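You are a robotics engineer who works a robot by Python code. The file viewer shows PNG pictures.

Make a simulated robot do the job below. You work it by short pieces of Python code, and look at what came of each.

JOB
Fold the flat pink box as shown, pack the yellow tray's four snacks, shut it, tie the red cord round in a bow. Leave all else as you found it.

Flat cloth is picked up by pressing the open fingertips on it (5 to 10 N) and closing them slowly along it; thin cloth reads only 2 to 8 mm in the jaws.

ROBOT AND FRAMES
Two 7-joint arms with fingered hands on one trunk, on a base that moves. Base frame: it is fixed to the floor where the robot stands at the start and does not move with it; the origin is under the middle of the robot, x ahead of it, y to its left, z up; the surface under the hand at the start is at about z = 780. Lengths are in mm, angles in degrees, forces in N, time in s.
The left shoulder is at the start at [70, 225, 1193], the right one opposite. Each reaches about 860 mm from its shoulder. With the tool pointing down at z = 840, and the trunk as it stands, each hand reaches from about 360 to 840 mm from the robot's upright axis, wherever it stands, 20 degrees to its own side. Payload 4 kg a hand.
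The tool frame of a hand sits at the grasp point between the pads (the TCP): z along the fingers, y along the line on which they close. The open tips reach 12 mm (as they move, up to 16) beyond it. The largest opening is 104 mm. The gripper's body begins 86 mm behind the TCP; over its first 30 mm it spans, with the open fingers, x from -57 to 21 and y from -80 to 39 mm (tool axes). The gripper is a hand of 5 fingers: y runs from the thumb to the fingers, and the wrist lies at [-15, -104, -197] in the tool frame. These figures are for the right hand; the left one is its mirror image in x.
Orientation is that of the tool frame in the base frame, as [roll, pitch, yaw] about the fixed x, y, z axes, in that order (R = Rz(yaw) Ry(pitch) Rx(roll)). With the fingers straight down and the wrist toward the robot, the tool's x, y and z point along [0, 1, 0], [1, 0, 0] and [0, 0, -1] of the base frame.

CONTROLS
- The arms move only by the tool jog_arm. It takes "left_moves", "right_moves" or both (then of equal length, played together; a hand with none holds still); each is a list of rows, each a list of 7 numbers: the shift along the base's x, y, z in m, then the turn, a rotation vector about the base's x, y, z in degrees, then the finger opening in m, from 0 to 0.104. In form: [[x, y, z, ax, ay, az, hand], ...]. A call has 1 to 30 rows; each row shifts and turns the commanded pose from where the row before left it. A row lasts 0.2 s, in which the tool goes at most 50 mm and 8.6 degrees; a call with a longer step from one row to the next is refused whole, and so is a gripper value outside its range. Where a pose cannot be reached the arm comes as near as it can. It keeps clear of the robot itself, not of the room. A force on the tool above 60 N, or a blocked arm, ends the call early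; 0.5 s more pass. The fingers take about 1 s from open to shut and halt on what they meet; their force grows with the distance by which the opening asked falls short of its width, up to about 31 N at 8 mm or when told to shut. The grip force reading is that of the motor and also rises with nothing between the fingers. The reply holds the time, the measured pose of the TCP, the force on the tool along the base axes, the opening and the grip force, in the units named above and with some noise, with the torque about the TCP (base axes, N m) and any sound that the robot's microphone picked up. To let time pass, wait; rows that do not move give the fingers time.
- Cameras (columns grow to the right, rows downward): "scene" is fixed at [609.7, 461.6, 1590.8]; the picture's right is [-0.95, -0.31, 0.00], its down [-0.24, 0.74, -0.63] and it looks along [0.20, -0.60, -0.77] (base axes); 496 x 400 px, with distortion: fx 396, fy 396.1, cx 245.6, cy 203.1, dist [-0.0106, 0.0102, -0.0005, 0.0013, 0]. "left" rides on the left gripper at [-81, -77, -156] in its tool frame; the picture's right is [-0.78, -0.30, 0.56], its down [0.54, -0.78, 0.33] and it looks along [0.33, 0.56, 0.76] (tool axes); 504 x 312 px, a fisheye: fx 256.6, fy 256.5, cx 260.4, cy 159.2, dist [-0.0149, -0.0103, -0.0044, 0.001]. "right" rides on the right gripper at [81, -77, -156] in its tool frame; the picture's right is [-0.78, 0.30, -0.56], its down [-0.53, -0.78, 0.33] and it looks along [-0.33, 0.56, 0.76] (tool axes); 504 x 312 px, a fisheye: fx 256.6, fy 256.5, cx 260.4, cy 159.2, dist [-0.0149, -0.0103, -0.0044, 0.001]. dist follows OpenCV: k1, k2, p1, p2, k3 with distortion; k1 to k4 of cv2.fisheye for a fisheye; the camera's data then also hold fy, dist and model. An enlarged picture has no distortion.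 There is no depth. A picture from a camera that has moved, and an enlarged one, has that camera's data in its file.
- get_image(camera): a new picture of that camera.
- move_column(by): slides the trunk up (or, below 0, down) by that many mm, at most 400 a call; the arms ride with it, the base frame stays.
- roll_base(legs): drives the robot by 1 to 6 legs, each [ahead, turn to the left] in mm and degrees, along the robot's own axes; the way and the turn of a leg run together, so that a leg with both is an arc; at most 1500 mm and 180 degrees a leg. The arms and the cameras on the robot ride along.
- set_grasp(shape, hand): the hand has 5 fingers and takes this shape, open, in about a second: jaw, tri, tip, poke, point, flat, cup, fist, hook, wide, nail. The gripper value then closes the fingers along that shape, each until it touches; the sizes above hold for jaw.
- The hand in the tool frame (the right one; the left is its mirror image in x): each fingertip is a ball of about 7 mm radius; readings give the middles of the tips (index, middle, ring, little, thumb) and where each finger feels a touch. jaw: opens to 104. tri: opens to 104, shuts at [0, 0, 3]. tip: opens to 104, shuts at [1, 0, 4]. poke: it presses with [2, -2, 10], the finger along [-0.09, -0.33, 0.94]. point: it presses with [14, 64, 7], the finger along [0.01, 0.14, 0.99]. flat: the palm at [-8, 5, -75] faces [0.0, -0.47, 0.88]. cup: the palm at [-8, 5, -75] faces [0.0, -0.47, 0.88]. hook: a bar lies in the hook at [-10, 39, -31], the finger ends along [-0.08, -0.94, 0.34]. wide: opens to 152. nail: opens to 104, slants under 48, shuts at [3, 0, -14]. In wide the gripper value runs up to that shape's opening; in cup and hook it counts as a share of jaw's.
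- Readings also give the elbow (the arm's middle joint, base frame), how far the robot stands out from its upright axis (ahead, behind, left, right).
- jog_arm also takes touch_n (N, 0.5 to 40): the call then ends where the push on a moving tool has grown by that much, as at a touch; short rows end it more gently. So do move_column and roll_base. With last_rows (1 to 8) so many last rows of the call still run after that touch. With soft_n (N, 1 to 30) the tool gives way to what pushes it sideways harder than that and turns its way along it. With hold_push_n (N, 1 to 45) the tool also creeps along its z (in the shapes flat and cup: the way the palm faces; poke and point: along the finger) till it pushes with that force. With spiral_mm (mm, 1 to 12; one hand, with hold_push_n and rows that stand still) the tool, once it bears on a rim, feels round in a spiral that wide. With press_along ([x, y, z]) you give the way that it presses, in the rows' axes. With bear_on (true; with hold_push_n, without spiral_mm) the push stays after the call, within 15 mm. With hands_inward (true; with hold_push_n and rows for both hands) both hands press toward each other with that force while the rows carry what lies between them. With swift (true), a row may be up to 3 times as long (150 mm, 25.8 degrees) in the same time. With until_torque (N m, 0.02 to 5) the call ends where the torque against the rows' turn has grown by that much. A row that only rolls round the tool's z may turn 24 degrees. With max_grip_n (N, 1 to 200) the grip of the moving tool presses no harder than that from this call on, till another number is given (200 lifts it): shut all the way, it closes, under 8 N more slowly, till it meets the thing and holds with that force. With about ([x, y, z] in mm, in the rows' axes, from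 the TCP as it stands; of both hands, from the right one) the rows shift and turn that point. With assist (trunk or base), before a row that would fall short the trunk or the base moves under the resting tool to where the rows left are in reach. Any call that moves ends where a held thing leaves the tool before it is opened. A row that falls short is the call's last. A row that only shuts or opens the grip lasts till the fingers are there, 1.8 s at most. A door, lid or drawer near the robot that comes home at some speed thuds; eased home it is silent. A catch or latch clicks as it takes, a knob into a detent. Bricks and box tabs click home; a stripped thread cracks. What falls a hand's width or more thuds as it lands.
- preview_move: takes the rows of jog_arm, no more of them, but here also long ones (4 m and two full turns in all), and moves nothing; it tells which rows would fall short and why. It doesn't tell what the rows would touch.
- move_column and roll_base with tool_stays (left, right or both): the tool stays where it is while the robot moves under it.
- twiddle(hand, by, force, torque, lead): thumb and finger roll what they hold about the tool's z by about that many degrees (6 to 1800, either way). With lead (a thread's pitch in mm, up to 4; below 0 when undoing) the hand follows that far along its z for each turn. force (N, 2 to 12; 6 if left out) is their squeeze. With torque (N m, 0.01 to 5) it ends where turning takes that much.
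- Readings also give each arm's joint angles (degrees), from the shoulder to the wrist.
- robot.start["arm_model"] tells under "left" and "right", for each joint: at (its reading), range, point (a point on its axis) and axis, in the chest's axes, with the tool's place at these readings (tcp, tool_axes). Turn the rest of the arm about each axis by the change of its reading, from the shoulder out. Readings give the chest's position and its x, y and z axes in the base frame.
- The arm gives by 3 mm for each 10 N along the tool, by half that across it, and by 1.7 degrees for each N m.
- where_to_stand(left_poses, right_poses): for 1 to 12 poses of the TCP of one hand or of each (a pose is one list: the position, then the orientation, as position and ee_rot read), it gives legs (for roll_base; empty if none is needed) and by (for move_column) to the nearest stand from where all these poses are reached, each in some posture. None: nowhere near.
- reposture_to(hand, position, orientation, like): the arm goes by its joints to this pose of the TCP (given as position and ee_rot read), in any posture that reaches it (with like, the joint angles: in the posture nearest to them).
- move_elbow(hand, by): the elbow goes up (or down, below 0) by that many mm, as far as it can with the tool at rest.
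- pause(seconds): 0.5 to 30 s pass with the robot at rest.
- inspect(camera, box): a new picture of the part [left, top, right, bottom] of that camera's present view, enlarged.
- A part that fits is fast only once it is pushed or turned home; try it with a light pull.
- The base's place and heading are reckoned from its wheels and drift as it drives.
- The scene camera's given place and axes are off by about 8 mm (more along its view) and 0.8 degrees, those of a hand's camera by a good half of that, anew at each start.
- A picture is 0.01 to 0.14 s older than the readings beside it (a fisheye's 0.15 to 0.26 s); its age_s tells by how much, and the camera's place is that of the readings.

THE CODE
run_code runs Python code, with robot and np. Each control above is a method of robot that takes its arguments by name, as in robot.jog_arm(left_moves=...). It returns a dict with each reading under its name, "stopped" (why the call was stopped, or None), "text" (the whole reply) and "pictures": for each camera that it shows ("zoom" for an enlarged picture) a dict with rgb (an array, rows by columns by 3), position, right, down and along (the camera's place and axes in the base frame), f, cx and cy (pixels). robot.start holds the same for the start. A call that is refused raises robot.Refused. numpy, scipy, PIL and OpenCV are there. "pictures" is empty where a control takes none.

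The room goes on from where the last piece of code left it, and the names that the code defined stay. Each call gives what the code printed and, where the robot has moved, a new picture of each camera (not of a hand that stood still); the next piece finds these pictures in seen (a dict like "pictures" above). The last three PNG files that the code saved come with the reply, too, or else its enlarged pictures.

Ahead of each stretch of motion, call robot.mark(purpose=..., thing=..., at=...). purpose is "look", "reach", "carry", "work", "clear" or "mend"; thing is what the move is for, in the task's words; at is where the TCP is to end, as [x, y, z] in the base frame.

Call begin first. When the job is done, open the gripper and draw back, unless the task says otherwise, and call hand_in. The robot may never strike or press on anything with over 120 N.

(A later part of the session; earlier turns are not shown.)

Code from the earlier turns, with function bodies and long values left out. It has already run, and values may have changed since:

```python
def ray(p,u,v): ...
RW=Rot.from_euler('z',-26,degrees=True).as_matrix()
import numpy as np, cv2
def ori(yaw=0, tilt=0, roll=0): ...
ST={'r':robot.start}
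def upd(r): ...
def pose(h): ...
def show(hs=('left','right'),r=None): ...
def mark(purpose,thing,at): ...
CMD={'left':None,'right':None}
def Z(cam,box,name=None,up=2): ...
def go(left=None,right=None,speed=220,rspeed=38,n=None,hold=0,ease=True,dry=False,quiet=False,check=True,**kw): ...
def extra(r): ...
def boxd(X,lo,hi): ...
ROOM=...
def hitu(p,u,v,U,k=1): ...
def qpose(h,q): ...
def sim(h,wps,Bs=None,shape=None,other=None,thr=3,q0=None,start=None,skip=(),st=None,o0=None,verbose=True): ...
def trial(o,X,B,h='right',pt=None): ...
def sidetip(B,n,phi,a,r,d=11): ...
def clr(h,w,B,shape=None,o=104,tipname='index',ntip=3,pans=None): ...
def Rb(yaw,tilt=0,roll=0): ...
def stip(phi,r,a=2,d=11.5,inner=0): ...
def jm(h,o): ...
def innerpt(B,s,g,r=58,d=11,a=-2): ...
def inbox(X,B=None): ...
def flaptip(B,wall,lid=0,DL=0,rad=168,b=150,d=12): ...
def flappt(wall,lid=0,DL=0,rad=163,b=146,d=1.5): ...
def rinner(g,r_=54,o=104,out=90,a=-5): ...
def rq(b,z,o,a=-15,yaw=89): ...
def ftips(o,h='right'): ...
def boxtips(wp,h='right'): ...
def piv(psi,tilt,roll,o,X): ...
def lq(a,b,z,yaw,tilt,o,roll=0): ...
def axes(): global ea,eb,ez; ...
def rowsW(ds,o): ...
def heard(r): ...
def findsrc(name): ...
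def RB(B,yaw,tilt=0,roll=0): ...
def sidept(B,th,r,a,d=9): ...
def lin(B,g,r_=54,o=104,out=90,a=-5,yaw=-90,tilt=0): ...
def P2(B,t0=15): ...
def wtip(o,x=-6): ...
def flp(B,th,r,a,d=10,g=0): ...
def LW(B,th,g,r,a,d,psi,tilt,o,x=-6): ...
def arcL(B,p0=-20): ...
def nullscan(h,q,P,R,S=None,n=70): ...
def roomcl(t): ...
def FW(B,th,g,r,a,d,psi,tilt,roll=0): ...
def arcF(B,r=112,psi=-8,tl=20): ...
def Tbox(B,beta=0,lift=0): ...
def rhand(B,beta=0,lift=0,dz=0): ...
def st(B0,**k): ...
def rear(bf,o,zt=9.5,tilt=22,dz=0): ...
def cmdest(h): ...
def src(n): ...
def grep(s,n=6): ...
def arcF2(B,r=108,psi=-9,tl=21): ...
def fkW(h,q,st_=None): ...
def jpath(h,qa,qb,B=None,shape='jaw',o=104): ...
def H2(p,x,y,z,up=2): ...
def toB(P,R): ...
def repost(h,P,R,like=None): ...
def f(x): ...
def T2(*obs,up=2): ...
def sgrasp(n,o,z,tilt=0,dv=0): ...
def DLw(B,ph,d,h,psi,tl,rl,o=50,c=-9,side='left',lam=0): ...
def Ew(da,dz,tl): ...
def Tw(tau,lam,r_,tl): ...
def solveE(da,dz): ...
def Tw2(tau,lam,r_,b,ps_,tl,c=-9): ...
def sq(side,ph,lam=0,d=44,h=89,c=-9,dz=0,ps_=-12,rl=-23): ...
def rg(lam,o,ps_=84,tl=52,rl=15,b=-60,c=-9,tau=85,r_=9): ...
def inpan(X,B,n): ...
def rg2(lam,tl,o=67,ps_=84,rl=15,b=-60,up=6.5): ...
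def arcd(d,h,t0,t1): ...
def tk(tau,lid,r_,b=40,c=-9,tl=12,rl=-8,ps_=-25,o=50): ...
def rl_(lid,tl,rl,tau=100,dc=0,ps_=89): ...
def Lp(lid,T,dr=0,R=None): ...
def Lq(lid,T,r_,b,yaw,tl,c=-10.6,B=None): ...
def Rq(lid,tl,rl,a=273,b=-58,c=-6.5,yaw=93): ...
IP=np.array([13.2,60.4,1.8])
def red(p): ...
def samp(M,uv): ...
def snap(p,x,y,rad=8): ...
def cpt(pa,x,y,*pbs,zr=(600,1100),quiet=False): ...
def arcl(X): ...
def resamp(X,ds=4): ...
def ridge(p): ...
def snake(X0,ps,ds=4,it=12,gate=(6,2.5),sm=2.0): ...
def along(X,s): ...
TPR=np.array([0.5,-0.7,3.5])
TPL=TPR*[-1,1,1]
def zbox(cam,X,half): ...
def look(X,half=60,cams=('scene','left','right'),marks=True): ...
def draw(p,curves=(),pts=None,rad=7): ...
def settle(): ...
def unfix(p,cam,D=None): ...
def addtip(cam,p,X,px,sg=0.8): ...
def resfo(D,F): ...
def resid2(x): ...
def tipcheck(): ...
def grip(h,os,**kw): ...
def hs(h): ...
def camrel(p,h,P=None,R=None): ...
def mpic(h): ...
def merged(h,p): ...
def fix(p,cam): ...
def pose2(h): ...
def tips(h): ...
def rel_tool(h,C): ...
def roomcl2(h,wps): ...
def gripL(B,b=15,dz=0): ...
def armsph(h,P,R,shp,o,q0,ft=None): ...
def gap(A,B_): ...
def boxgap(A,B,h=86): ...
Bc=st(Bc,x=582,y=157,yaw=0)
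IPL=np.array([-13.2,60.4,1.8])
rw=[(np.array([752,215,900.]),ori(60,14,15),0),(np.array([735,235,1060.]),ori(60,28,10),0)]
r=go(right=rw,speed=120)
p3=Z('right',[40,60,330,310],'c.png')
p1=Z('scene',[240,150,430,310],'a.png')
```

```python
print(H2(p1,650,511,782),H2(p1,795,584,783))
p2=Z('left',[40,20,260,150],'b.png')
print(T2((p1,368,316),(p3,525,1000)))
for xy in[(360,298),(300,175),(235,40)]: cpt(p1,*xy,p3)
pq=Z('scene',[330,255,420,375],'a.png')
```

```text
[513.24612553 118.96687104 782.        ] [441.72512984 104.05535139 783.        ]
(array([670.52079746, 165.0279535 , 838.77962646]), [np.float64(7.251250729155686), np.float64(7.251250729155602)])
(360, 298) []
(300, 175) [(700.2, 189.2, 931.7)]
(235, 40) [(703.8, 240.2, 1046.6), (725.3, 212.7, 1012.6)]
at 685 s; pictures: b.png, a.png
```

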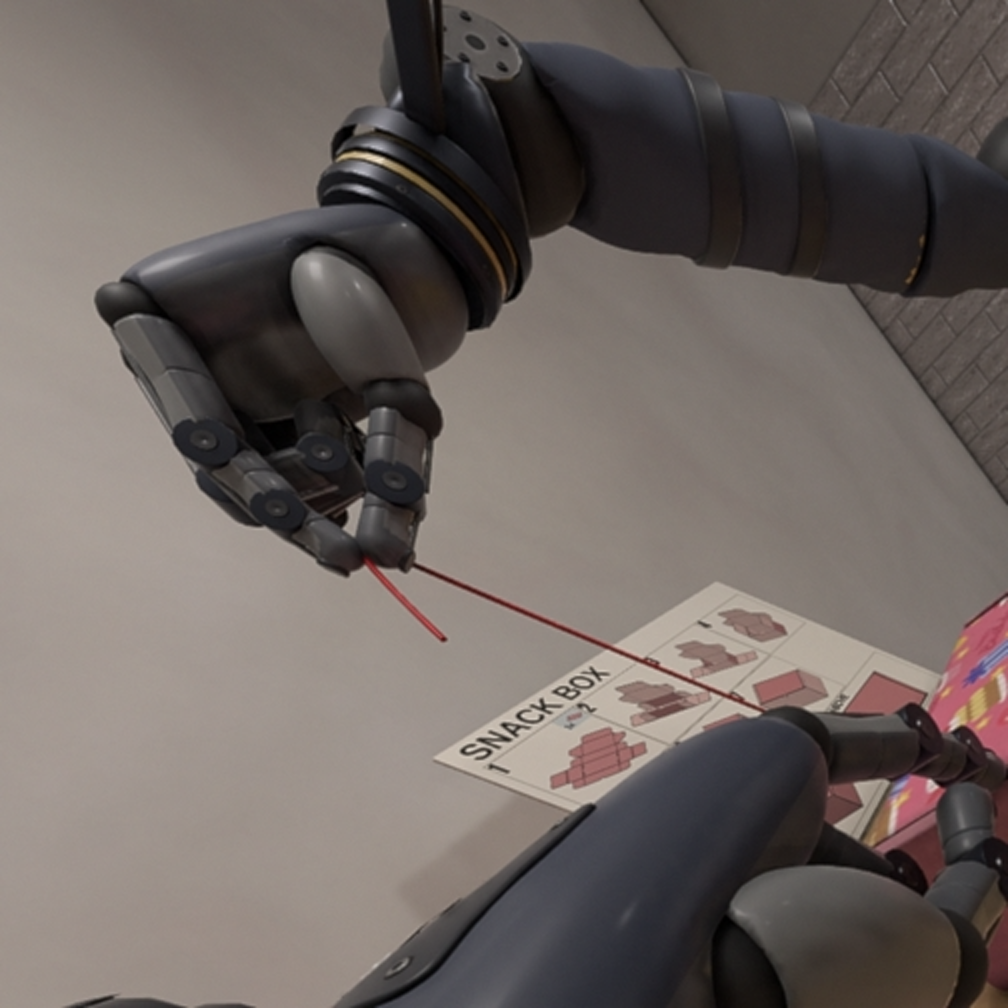

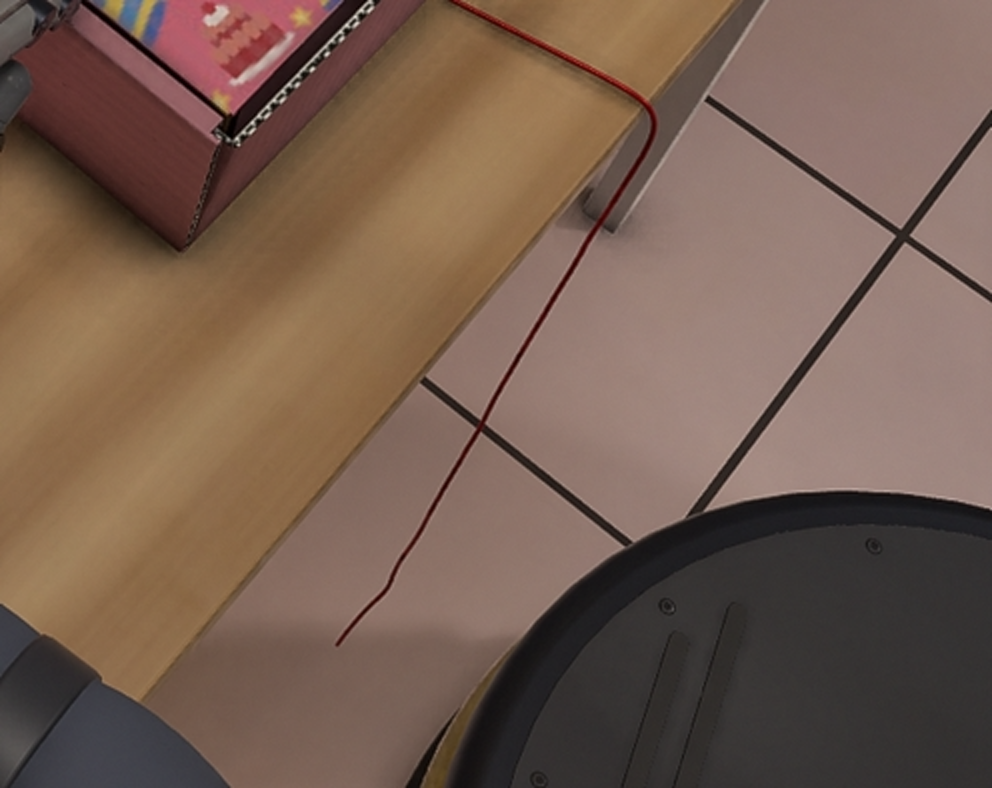

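```python
rw=[(np.array([728,258,1120.]),ori(60,36,8),0),(np.array([725,245,1195.]),ori(60,45,5),0)]
sim('right',rw,None)
mark('carry','red cord, draw it through',rw[-1][0])
r=go(right=rw,speed=90); settle(); hs('right')
p1=Z('scene',[240,80,430,310],'a.png'); pq=Z('scene',[330,235,420,355],'b.png'); p3=Z('right',[40,130,300,312],'c.png')
```

```text
0 [ 728  258 1120] q [ 59  13 -36  88  51 -54   6] el [ 513 -144 1038]  
  1 [ 725  245 1195] q [ 61  14 -33  93  49 -52   8] el [ 520 -150 1051]  
  >>  left_touch: [[-13.9, 61.0, 3.6], -, -, -, -]
R [ 724.6  244.  1196.3] ytr [60.  44.7  5.2] F [0.2 0.5 0.1] w 5.8 g 3.8 el [ 521 -153 1050] q [ 61  14 -32  93  49 -53   8]
right w 5.8 g 4.3 [1.9 6.2 2.6] [ 0.1 -7.4  2.7] d 13.7
at 689 s; pictures: scene, right, left, a.png, b.png, c.png
```

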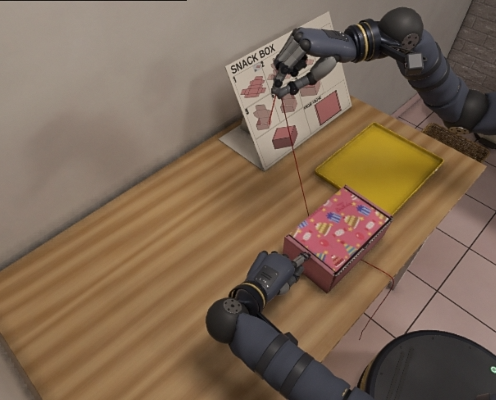

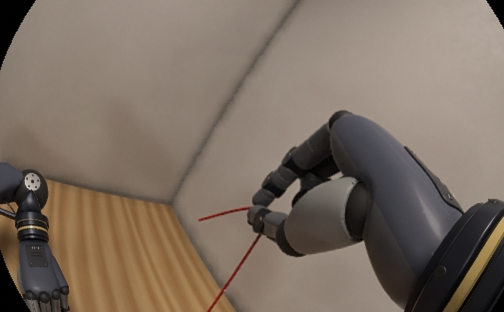

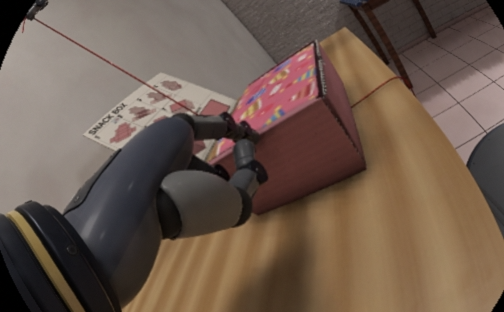

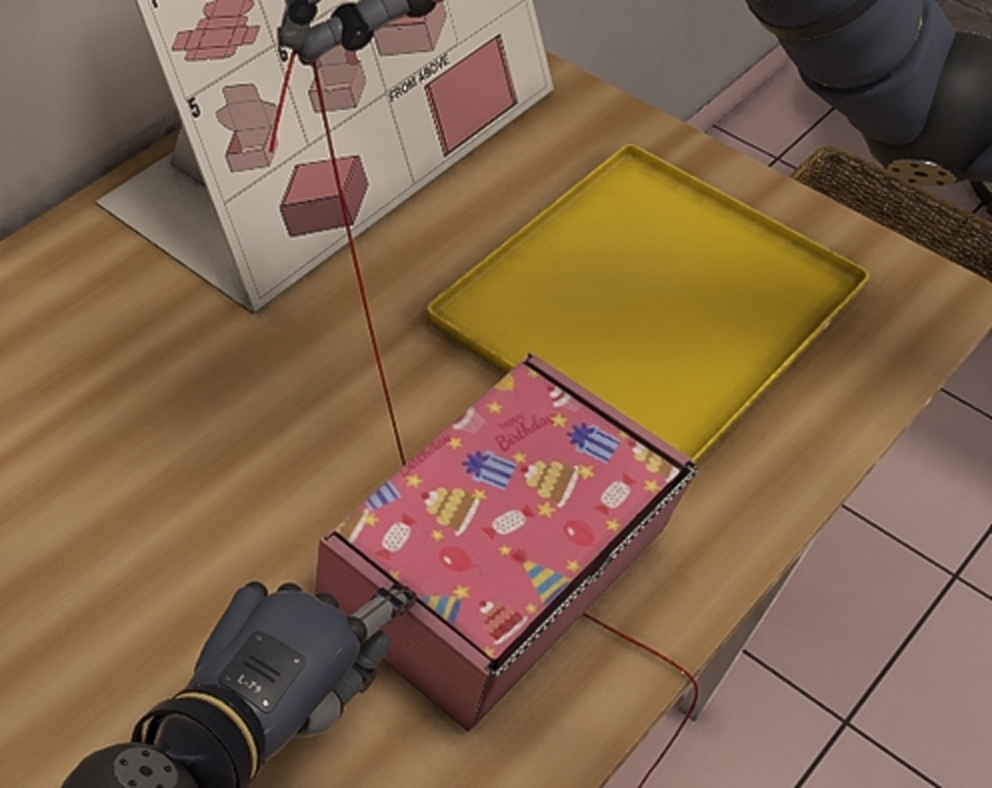

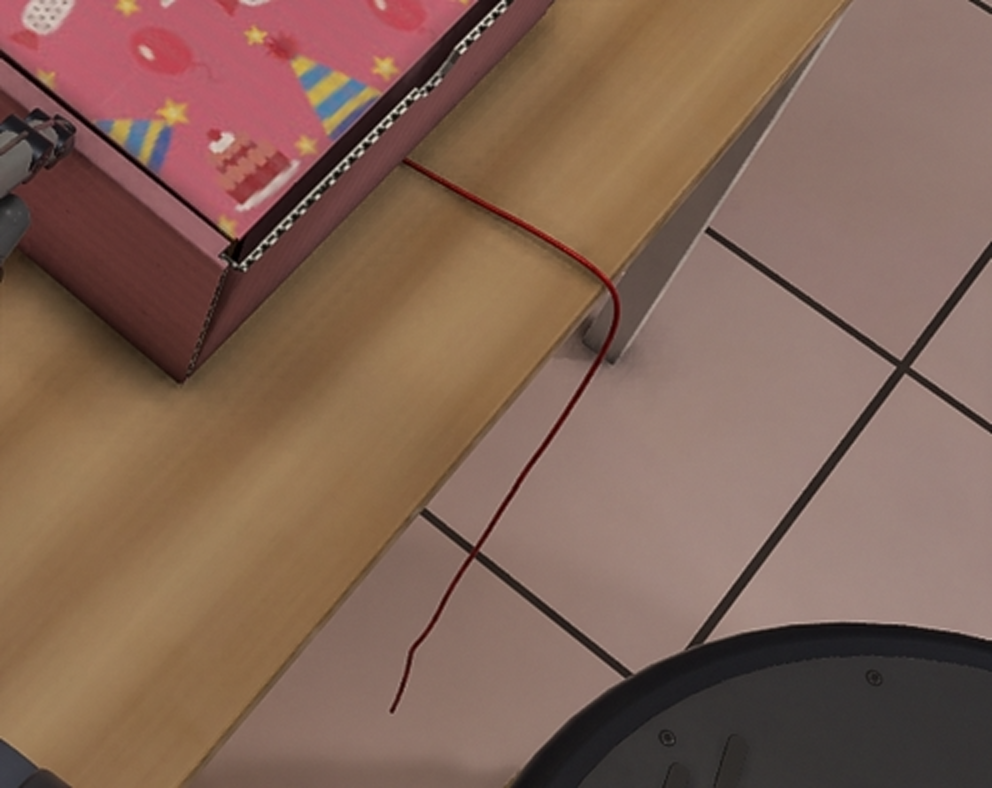

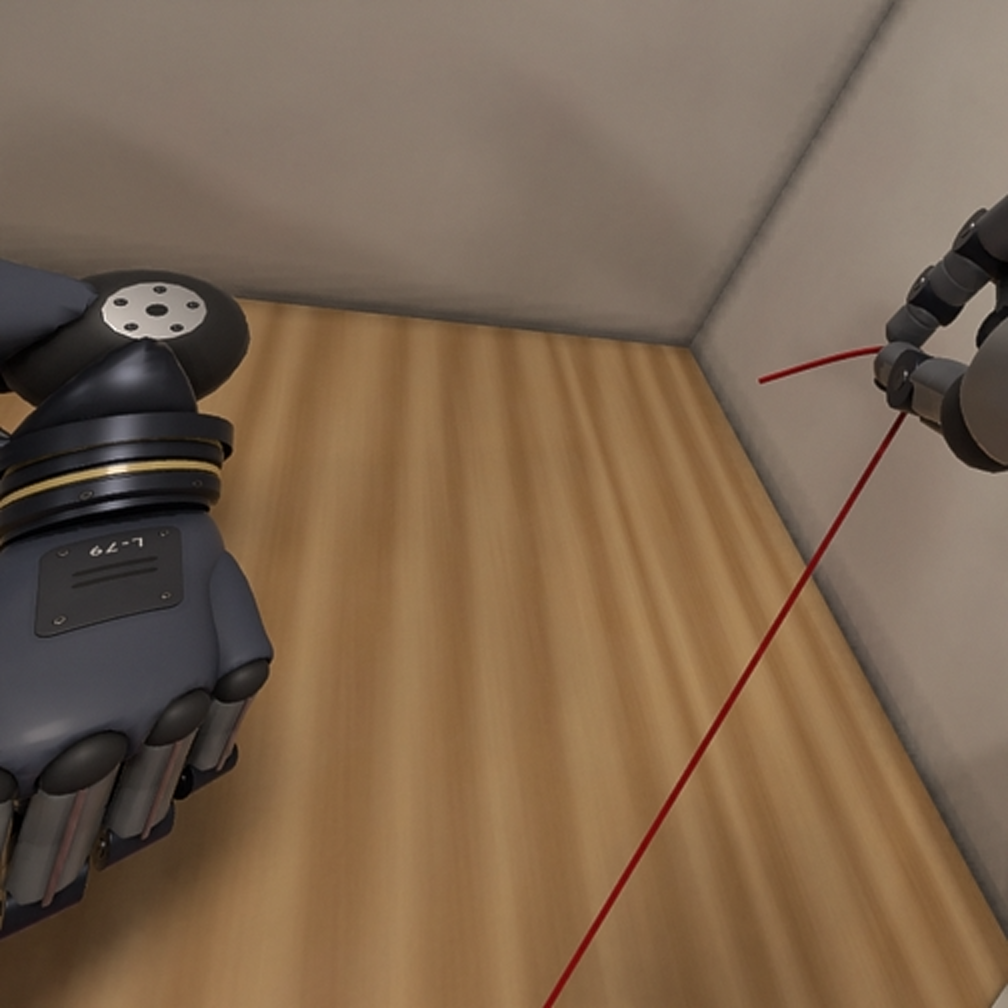

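```python
a=H2(pq,405,161,782); b=H2(pq,590,266,783); print(a,b)
c1=cpt(p1,330,130,p3)[0]; c2=cpt(p1,355,250,p3)[0]
def hitv(p,x,y,v):
    d=ray(p,(x+.5)/2-.5,(y+.5)/2-.5); return p['position']+d*(v-p['position'][0])/d[0]
for v in(415,422,430): print(hitv(pq,392,711,v),hitv(pq,413,650,v),hitv(pq,520,478,v))
for u in(120,130,140): print(hitu(pq,392,711,u) if False else (lambda d:pq['position']+d*(u-pq['position'][1])/d[1])(ray(pq,196,355.5)))
```

```text
[512.36261234 141.04112011 782.        ] [441.88579896 130.38611085 783.        ]
(330, 130) []
(355, 250) [(701.2, 207.5, 1039.4)]
[415.         157.47487578 450.42036915] [415.         207.17860294 614.03123682] [415.         209.26316393 772.72176739]
[422.          93.2595659  310.12846029] [422.         149.06028998 493.80894877] [422.         151.40055738 671.96553816]
[430.          19.87064031 149.79485017] [430.          82.63936088 356.41204813] [430.          85.27186419 556.81556189]
[418.78353704 120.         368.4912336 ]
[417.69882956 130.         390.33936834]
[416.61412208 140.         412.18750307]
at 689 s; pictures: none, as the robot has not moved
```

```python
mark('work','pink box, set it down on the cord',pose('left')[0]+[0,-8,0])
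r=upd(robot.jog_arm(left_moves=rowsW([[0,-1.5,0.2],[0,-2.5,0.3],[0,-2.5,0.5],[0,-2,1],[0,0,4],[0,2,10]],104))); extra(r); CMD['left']=None; settle()
p1=Z('scene',[270,175,420,345],'a.png'); p2=Z('left',[220,20,440,230],'b.png')
for z in(540,590):
  for yw,tl,rl in((-90,0,50),(-70,10,45),(-45,20,45),(-20,35,-45),(0,45,-45),(-90,15,35)):
    A=armsph('left',np.array([417,130,z]),ori(yw,tl,rl),'tip',16,[3,24,-35,115,58,-69,-73]); C=np.array([[418,130,zz] for zz in np.arange(z+14,770,4)])
    d=np.linalg.norm(A[3][:,None]-C[None],axis=2).min(1)-A[4]; dt=boxd(A[3],*ROOM['table'])-A[4]; dc=np.hypot(A[3][:,0]-92,A[3][:,1]-36)-A[4]
    print(z,yw,tl,rl,'err %.0f'%A[1],np.round(A[0]).astype(int),'cord %.0f'%d.min(),A[2][d.argmin()],'table %.0f'%dt.min(),'axis %.0f'%dc[A[3][:,2]<900].min())
```

```text
540 -90 0 50 err 0 [ -15    3  -20   71   82  -32 -170] cord 5 little table 119 axis 168
540 -70 10 45 err 0 [-10  13 -42  71 -53  11  -2] cord -3 little table 117 axis 171
540 -45 20 45 err 0 [-18   1 -28  65 -18  18 -43] cord -5 little table 118 axis 126
540 -20 35 -45 err 0 [ -1  10 -40  42 -13  44  61] cord 6 index table 139 axis 207
540 0 45 -45 err 0 [ -5  -5 -21  27   0  60  38] cord 5 index table 149 axis 136
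540 -90 15 35 err 0 [  -5    5  -19   65   77  -54 -151] cord -8 little table 68 axis 197
590 -90 0 50 err 0 [ -18    9  -25   85   70  -30 -150] cord 5 little table 79 axis 184
590 -70 10 45 err 0 [ -6  23 -54  85  -8  -2 -36] cord -3 little table 71 axis 171
590 -45 20 45 err 0 [-22   5 -30  81 -22   8 -37] cord -5 little table 71 axis 126
590 -20 35 -45 err 0 [-14   5 -17  64 128 -39 -95] cord 6 index table 90 axis 192
590 0 45 -45 err 0 [-17   1 -26  56   7  44  34] cord 5 index table 102 axis 134
590 -90 15 35 err 0 [ -10    8  -20   80   72  -56 -139] cord -8 little table 46 axis 208
at 691 s; pictures: scene, left, a.png, b.png
```

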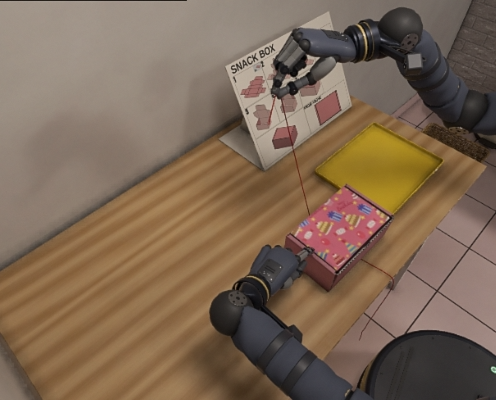

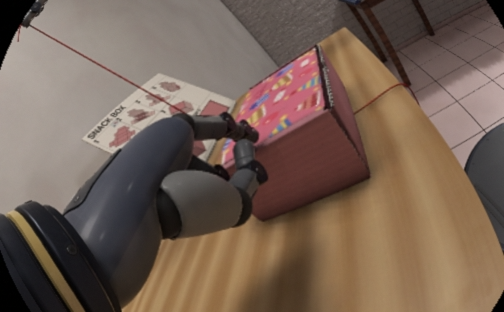

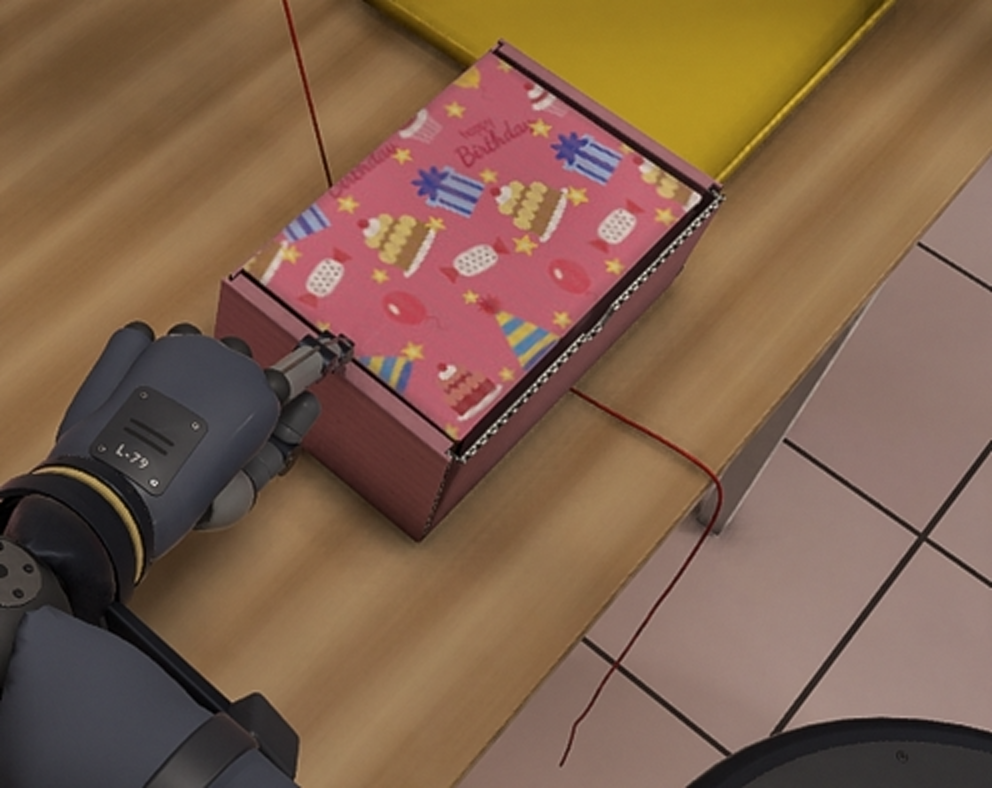

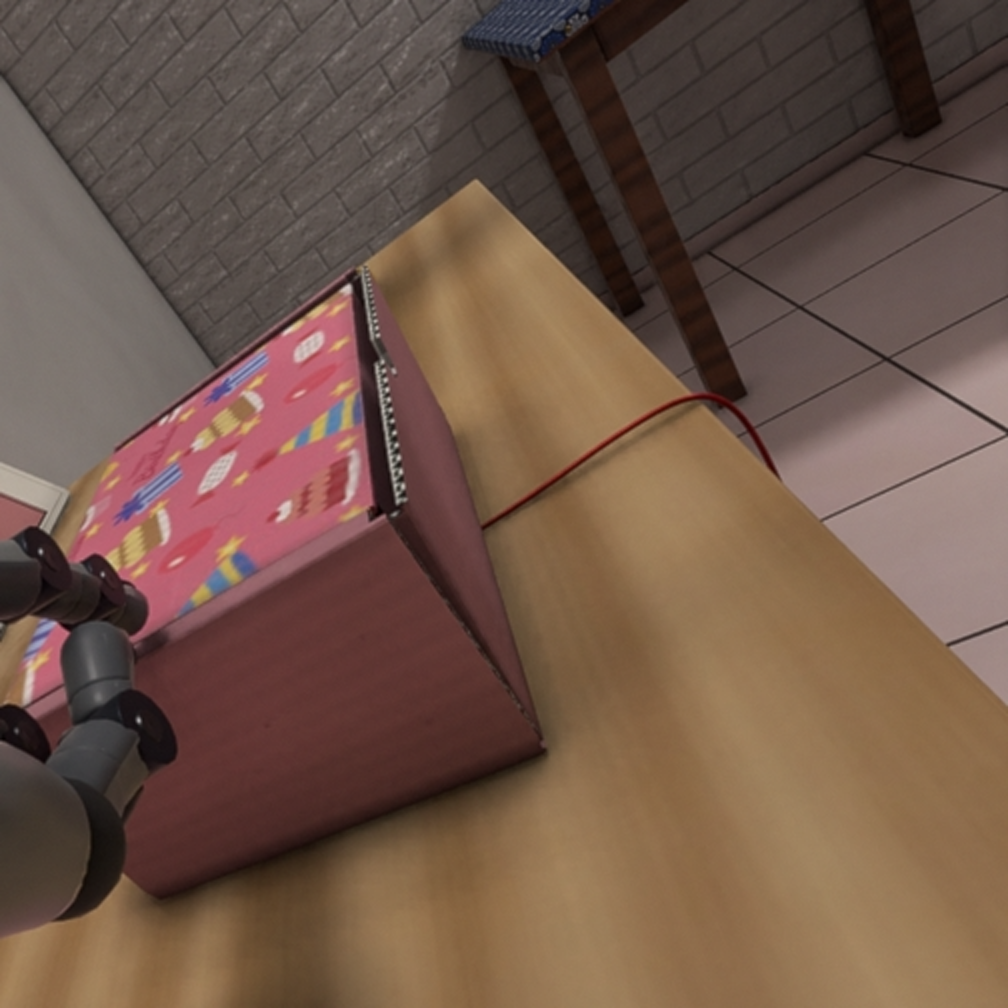

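```python
for n in ['go','sim','roomcl2','armsph','at','ori','ytr','grip','shape','look','snake','rel_tool','mark','hs','pose','show','settle']:
    try:
        src(n)
    except Exception as e:
        print(n,'ERR',e)
```

```text
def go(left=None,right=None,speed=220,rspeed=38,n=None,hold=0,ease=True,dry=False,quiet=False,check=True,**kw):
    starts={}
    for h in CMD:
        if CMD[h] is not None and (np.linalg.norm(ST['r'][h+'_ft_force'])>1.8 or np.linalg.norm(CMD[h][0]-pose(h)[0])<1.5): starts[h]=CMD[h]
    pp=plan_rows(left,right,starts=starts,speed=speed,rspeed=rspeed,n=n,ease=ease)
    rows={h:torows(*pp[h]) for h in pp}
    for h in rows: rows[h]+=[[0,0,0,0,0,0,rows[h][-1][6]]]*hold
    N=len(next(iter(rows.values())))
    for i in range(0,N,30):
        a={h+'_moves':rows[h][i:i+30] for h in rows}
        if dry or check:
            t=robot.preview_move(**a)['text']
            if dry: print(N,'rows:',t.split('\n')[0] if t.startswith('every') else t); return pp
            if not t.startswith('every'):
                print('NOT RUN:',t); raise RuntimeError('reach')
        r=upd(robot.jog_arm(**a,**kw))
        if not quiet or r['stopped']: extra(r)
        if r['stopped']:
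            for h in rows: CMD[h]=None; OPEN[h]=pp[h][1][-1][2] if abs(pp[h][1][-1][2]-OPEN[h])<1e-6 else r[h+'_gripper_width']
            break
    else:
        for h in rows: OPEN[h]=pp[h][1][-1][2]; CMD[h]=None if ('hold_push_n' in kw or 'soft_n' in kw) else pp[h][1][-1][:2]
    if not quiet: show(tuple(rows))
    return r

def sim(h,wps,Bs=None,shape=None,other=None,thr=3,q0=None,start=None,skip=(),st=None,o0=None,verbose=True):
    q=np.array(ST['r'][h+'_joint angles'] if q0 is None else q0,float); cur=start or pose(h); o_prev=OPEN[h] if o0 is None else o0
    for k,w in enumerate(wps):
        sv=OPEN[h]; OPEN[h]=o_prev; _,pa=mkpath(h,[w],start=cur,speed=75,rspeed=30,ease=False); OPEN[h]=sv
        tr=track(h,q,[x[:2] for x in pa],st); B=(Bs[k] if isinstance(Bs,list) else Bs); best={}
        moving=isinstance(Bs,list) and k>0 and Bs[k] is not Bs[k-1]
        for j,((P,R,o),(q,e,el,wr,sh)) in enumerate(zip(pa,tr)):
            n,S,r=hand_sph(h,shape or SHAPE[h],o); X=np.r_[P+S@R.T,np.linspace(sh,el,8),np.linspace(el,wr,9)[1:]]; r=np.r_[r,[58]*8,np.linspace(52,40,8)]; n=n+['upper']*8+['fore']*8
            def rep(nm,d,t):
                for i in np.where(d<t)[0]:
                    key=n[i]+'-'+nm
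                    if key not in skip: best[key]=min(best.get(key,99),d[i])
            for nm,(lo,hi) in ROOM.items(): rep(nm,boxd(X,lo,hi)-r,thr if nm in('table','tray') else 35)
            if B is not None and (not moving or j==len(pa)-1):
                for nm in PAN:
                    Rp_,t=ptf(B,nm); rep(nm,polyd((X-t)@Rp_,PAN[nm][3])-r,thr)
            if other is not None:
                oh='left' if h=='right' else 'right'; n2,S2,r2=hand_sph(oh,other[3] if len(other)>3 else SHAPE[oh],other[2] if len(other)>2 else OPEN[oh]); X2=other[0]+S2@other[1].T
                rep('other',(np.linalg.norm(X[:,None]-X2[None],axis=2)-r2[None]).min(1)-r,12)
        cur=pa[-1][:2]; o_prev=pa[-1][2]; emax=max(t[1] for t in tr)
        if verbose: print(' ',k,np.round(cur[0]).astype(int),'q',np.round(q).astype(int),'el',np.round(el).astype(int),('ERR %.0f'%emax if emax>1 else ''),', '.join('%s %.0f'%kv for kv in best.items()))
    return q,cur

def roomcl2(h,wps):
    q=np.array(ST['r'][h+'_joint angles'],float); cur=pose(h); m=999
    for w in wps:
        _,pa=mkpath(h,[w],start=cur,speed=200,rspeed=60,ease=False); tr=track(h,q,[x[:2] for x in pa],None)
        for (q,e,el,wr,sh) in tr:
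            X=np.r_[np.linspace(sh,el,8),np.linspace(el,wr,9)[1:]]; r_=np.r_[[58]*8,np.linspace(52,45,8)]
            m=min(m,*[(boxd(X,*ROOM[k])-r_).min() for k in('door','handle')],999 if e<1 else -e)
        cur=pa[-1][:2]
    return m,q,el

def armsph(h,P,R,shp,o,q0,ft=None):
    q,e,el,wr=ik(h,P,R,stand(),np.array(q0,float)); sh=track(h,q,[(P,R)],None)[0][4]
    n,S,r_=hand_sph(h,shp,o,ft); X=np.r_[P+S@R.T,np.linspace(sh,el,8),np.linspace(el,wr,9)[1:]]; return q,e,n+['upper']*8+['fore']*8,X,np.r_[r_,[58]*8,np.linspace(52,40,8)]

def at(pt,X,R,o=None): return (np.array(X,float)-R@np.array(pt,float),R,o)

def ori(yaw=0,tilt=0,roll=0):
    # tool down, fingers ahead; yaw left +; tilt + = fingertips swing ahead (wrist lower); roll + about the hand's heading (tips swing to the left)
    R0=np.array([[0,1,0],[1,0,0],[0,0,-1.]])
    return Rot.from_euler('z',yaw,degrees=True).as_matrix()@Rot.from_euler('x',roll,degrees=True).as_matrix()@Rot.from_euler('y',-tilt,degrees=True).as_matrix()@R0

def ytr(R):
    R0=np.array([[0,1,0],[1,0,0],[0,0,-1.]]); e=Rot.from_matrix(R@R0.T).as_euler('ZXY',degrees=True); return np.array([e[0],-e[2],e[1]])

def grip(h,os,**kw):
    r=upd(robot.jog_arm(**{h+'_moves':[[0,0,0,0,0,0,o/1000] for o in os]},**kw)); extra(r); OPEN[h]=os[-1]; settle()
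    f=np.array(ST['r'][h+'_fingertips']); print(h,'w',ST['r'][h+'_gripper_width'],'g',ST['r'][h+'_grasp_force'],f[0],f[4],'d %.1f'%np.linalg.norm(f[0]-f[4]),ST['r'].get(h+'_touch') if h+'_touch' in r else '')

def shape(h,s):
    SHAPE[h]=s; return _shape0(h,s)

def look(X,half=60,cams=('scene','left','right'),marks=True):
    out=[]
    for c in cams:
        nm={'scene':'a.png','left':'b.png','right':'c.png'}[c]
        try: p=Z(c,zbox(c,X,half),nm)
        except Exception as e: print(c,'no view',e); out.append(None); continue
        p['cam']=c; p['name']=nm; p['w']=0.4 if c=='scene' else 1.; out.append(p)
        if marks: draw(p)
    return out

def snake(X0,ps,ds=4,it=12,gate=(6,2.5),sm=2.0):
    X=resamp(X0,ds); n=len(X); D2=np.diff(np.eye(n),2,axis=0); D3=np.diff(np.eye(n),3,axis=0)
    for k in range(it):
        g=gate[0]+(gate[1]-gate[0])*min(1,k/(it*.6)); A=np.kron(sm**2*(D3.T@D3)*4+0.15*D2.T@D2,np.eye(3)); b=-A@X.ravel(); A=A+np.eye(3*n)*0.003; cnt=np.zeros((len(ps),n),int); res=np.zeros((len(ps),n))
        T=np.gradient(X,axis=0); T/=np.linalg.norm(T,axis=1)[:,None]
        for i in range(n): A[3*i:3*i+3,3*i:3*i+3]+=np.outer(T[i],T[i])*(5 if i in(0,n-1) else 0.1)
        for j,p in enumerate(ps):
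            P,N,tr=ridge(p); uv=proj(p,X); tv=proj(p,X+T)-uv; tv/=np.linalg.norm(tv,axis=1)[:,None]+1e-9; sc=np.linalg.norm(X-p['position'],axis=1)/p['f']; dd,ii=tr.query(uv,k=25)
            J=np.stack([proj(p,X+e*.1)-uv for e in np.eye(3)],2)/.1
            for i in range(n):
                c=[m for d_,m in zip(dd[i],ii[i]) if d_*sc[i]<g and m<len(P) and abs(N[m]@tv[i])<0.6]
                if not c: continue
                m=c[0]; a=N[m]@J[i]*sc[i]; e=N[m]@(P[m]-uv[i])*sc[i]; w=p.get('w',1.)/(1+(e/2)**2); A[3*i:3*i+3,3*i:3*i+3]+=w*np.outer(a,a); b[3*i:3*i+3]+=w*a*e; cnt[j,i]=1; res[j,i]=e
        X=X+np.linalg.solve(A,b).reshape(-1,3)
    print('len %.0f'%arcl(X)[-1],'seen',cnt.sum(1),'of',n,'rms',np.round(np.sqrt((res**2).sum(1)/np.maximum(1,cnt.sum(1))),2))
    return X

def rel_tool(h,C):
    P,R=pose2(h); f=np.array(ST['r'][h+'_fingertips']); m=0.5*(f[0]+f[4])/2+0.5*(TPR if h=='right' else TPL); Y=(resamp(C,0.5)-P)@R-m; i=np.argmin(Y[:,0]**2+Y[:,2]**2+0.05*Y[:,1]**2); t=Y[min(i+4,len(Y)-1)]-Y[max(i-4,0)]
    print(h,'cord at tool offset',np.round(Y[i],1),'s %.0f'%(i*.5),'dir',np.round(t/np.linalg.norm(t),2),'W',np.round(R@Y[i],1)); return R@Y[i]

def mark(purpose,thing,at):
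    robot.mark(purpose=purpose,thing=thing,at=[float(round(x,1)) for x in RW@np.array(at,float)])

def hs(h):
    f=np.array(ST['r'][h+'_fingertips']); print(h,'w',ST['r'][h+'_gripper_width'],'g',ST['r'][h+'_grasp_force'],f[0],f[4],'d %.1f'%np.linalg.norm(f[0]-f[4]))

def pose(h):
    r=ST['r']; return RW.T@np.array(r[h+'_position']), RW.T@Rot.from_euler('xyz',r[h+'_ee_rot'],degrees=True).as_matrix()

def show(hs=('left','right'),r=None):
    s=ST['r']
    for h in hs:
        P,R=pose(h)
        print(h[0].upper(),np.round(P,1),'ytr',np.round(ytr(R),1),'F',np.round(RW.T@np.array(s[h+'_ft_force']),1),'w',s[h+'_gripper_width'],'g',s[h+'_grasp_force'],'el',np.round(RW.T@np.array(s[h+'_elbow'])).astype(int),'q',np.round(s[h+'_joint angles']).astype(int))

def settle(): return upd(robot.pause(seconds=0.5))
at 691 s; pictures: none, as the robot has not moved
```

```python
show()
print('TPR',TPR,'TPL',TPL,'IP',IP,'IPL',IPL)
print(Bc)
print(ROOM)
for n in ['Z','G','zbox','draw','mkpath','plan_rows','hand_sph','gap','boxgap','track','ik','cpt','H2','T2']:
    try: src(n)
    except Exception as e: print(n,'ERR',e)
ps=look([580,150,880],half=330,marks=False)
```

```text
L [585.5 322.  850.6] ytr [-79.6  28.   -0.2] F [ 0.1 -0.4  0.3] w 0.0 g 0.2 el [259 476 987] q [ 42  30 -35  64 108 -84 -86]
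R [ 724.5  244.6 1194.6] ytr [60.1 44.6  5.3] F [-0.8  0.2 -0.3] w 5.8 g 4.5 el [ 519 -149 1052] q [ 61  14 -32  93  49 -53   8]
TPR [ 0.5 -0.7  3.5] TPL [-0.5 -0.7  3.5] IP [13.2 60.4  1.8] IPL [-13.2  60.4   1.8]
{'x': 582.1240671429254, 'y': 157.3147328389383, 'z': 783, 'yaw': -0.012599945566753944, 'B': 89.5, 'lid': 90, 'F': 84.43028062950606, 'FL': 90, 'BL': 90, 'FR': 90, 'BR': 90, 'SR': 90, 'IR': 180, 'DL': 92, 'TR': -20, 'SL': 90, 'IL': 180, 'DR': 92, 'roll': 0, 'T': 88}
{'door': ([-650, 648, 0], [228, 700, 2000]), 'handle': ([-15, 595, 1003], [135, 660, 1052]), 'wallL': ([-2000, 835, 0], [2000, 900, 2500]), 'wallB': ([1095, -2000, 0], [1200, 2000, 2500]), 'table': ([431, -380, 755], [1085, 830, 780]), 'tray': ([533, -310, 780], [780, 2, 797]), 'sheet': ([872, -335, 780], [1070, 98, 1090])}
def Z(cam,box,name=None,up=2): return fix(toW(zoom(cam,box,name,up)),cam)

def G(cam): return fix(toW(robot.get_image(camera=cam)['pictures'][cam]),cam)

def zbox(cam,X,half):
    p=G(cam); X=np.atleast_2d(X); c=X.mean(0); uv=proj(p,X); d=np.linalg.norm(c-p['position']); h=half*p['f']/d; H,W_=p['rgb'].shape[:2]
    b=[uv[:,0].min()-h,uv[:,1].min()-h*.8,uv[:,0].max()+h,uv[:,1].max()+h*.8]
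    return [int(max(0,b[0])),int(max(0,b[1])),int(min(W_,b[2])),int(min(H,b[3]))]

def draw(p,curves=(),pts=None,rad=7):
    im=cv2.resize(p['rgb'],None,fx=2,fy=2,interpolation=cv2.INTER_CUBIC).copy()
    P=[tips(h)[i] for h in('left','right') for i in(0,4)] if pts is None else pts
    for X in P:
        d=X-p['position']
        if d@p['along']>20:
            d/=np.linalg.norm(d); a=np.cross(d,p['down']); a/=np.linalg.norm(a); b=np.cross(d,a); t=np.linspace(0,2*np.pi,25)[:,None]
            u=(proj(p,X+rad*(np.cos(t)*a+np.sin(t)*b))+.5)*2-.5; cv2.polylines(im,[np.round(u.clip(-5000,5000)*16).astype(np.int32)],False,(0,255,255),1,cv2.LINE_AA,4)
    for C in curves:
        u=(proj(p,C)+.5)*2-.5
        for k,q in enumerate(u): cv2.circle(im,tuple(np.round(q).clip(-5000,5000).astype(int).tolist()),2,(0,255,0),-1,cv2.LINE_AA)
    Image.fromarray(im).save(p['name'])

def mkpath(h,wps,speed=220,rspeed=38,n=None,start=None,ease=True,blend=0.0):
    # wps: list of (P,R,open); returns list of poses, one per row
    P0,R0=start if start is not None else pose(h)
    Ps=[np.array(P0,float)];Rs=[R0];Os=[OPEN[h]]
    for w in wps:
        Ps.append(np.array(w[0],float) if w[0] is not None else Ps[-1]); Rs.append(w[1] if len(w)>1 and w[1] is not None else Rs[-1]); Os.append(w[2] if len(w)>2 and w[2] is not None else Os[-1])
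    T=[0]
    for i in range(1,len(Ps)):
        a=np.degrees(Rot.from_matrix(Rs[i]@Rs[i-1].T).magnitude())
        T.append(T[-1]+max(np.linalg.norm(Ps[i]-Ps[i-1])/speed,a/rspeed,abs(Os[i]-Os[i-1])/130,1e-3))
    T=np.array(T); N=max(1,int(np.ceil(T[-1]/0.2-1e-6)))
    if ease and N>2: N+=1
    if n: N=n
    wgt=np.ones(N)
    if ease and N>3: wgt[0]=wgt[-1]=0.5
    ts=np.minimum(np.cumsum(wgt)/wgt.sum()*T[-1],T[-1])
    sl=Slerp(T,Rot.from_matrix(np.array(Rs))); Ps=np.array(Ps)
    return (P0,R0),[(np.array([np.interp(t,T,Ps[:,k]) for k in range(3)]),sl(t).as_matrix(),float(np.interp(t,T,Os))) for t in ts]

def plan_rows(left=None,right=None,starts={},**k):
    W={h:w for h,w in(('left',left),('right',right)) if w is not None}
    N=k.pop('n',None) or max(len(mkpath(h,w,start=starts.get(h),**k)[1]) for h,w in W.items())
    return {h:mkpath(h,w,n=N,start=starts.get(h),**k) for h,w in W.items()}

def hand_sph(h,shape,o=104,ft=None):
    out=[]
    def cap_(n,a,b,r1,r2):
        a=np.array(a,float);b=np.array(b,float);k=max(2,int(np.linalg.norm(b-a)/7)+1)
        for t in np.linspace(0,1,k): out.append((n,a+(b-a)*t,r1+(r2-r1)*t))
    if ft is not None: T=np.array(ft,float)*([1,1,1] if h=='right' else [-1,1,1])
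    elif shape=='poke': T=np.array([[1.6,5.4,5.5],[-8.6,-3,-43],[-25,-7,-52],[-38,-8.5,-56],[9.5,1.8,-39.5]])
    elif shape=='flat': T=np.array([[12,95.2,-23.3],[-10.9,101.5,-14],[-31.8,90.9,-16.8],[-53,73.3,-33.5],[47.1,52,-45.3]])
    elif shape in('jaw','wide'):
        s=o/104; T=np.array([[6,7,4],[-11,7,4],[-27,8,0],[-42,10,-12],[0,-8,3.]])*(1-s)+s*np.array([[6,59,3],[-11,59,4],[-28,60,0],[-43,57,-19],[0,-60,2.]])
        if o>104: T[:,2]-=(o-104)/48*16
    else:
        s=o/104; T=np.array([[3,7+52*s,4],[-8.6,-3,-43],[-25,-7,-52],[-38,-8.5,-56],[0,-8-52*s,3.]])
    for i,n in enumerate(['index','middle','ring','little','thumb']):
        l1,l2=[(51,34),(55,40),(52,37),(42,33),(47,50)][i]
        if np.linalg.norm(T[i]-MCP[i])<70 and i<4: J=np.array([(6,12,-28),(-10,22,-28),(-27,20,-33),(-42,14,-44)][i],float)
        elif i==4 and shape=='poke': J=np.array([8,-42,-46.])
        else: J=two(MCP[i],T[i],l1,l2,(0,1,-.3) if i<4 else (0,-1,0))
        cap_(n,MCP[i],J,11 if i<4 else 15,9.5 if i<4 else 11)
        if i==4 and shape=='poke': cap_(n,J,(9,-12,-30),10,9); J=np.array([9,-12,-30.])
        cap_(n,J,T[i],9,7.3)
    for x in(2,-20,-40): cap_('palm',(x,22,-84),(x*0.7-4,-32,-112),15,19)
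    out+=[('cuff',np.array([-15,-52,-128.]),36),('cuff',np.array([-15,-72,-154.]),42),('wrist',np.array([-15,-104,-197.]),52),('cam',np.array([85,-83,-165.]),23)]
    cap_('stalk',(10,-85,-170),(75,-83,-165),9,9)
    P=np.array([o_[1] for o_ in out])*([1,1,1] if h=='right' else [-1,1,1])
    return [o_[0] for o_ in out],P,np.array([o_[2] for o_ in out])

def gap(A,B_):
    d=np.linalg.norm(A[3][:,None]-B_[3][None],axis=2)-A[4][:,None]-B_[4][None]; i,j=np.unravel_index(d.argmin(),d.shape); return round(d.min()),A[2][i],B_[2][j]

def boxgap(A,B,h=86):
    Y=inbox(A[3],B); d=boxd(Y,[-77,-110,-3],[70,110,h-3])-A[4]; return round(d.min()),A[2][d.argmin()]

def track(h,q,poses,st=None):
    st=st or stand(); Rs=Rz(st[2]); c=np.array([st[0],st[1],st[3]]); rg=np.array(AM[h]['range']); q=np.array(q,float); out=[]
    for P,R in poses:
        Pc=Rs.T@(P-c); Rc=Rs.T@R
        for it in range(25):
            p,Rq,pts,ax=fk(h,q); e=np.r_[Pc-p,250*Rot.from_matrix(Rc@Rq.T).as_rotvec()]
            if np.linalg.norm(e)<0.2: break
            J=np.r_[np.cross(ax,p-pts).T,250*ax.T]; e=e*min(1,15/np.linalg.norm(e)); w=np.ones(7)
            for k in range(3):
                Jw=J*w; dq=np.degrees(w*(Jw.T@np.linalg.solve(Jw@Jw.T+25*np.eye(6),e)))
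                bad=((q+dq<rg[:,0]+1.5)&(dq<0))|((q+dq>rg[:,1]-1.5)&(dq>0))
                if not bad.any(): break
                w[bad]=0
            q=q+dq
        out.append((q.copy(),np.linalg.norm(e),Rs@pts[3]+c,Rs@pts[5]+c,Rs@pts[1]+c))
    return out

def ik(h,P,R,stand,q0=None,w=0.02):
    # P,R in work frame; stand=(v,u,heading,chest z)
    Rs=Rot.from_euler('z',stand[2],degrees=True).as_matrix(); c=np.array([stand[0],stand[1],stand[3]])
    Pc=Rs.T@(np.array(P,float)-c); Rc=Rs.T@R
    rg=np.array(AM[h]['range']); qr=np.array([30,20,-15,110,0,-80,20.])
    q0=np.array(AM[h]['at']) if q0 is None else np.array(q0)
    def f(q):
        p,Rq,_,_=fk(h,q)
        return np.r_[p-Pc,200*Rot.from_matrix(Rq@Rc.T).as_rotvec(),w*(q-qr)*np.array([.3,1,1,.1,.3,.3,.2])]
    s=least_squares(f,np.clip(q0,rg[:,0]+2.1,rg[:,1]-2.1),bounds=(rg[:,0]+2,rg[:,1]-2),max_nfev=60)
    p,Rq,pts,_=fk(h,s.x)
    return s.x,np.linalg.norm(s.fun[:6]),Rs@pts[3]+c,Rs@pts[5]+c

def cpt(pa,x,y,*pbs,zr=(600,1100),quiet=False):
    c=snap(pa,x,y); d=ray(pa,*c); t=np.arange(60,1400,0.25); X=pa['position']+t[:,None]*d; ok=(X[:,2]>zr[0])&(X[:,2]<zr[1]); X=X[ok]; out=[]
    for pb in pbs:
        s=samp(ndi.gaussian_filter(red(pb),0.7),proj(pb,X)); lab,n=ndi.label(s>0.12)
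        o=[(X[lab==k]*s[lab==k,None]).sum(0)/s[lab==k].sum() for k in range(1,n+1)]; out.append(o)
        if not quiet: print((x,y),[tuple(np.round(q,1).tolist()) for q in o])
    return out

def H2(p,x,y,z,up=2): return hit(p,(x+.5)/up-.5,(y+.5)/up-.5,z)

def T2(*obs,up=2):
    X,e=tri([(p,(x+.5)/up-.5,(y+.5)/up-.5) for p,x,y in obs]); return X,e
at 691 s; pictures: a.png, b.png, c.png
```

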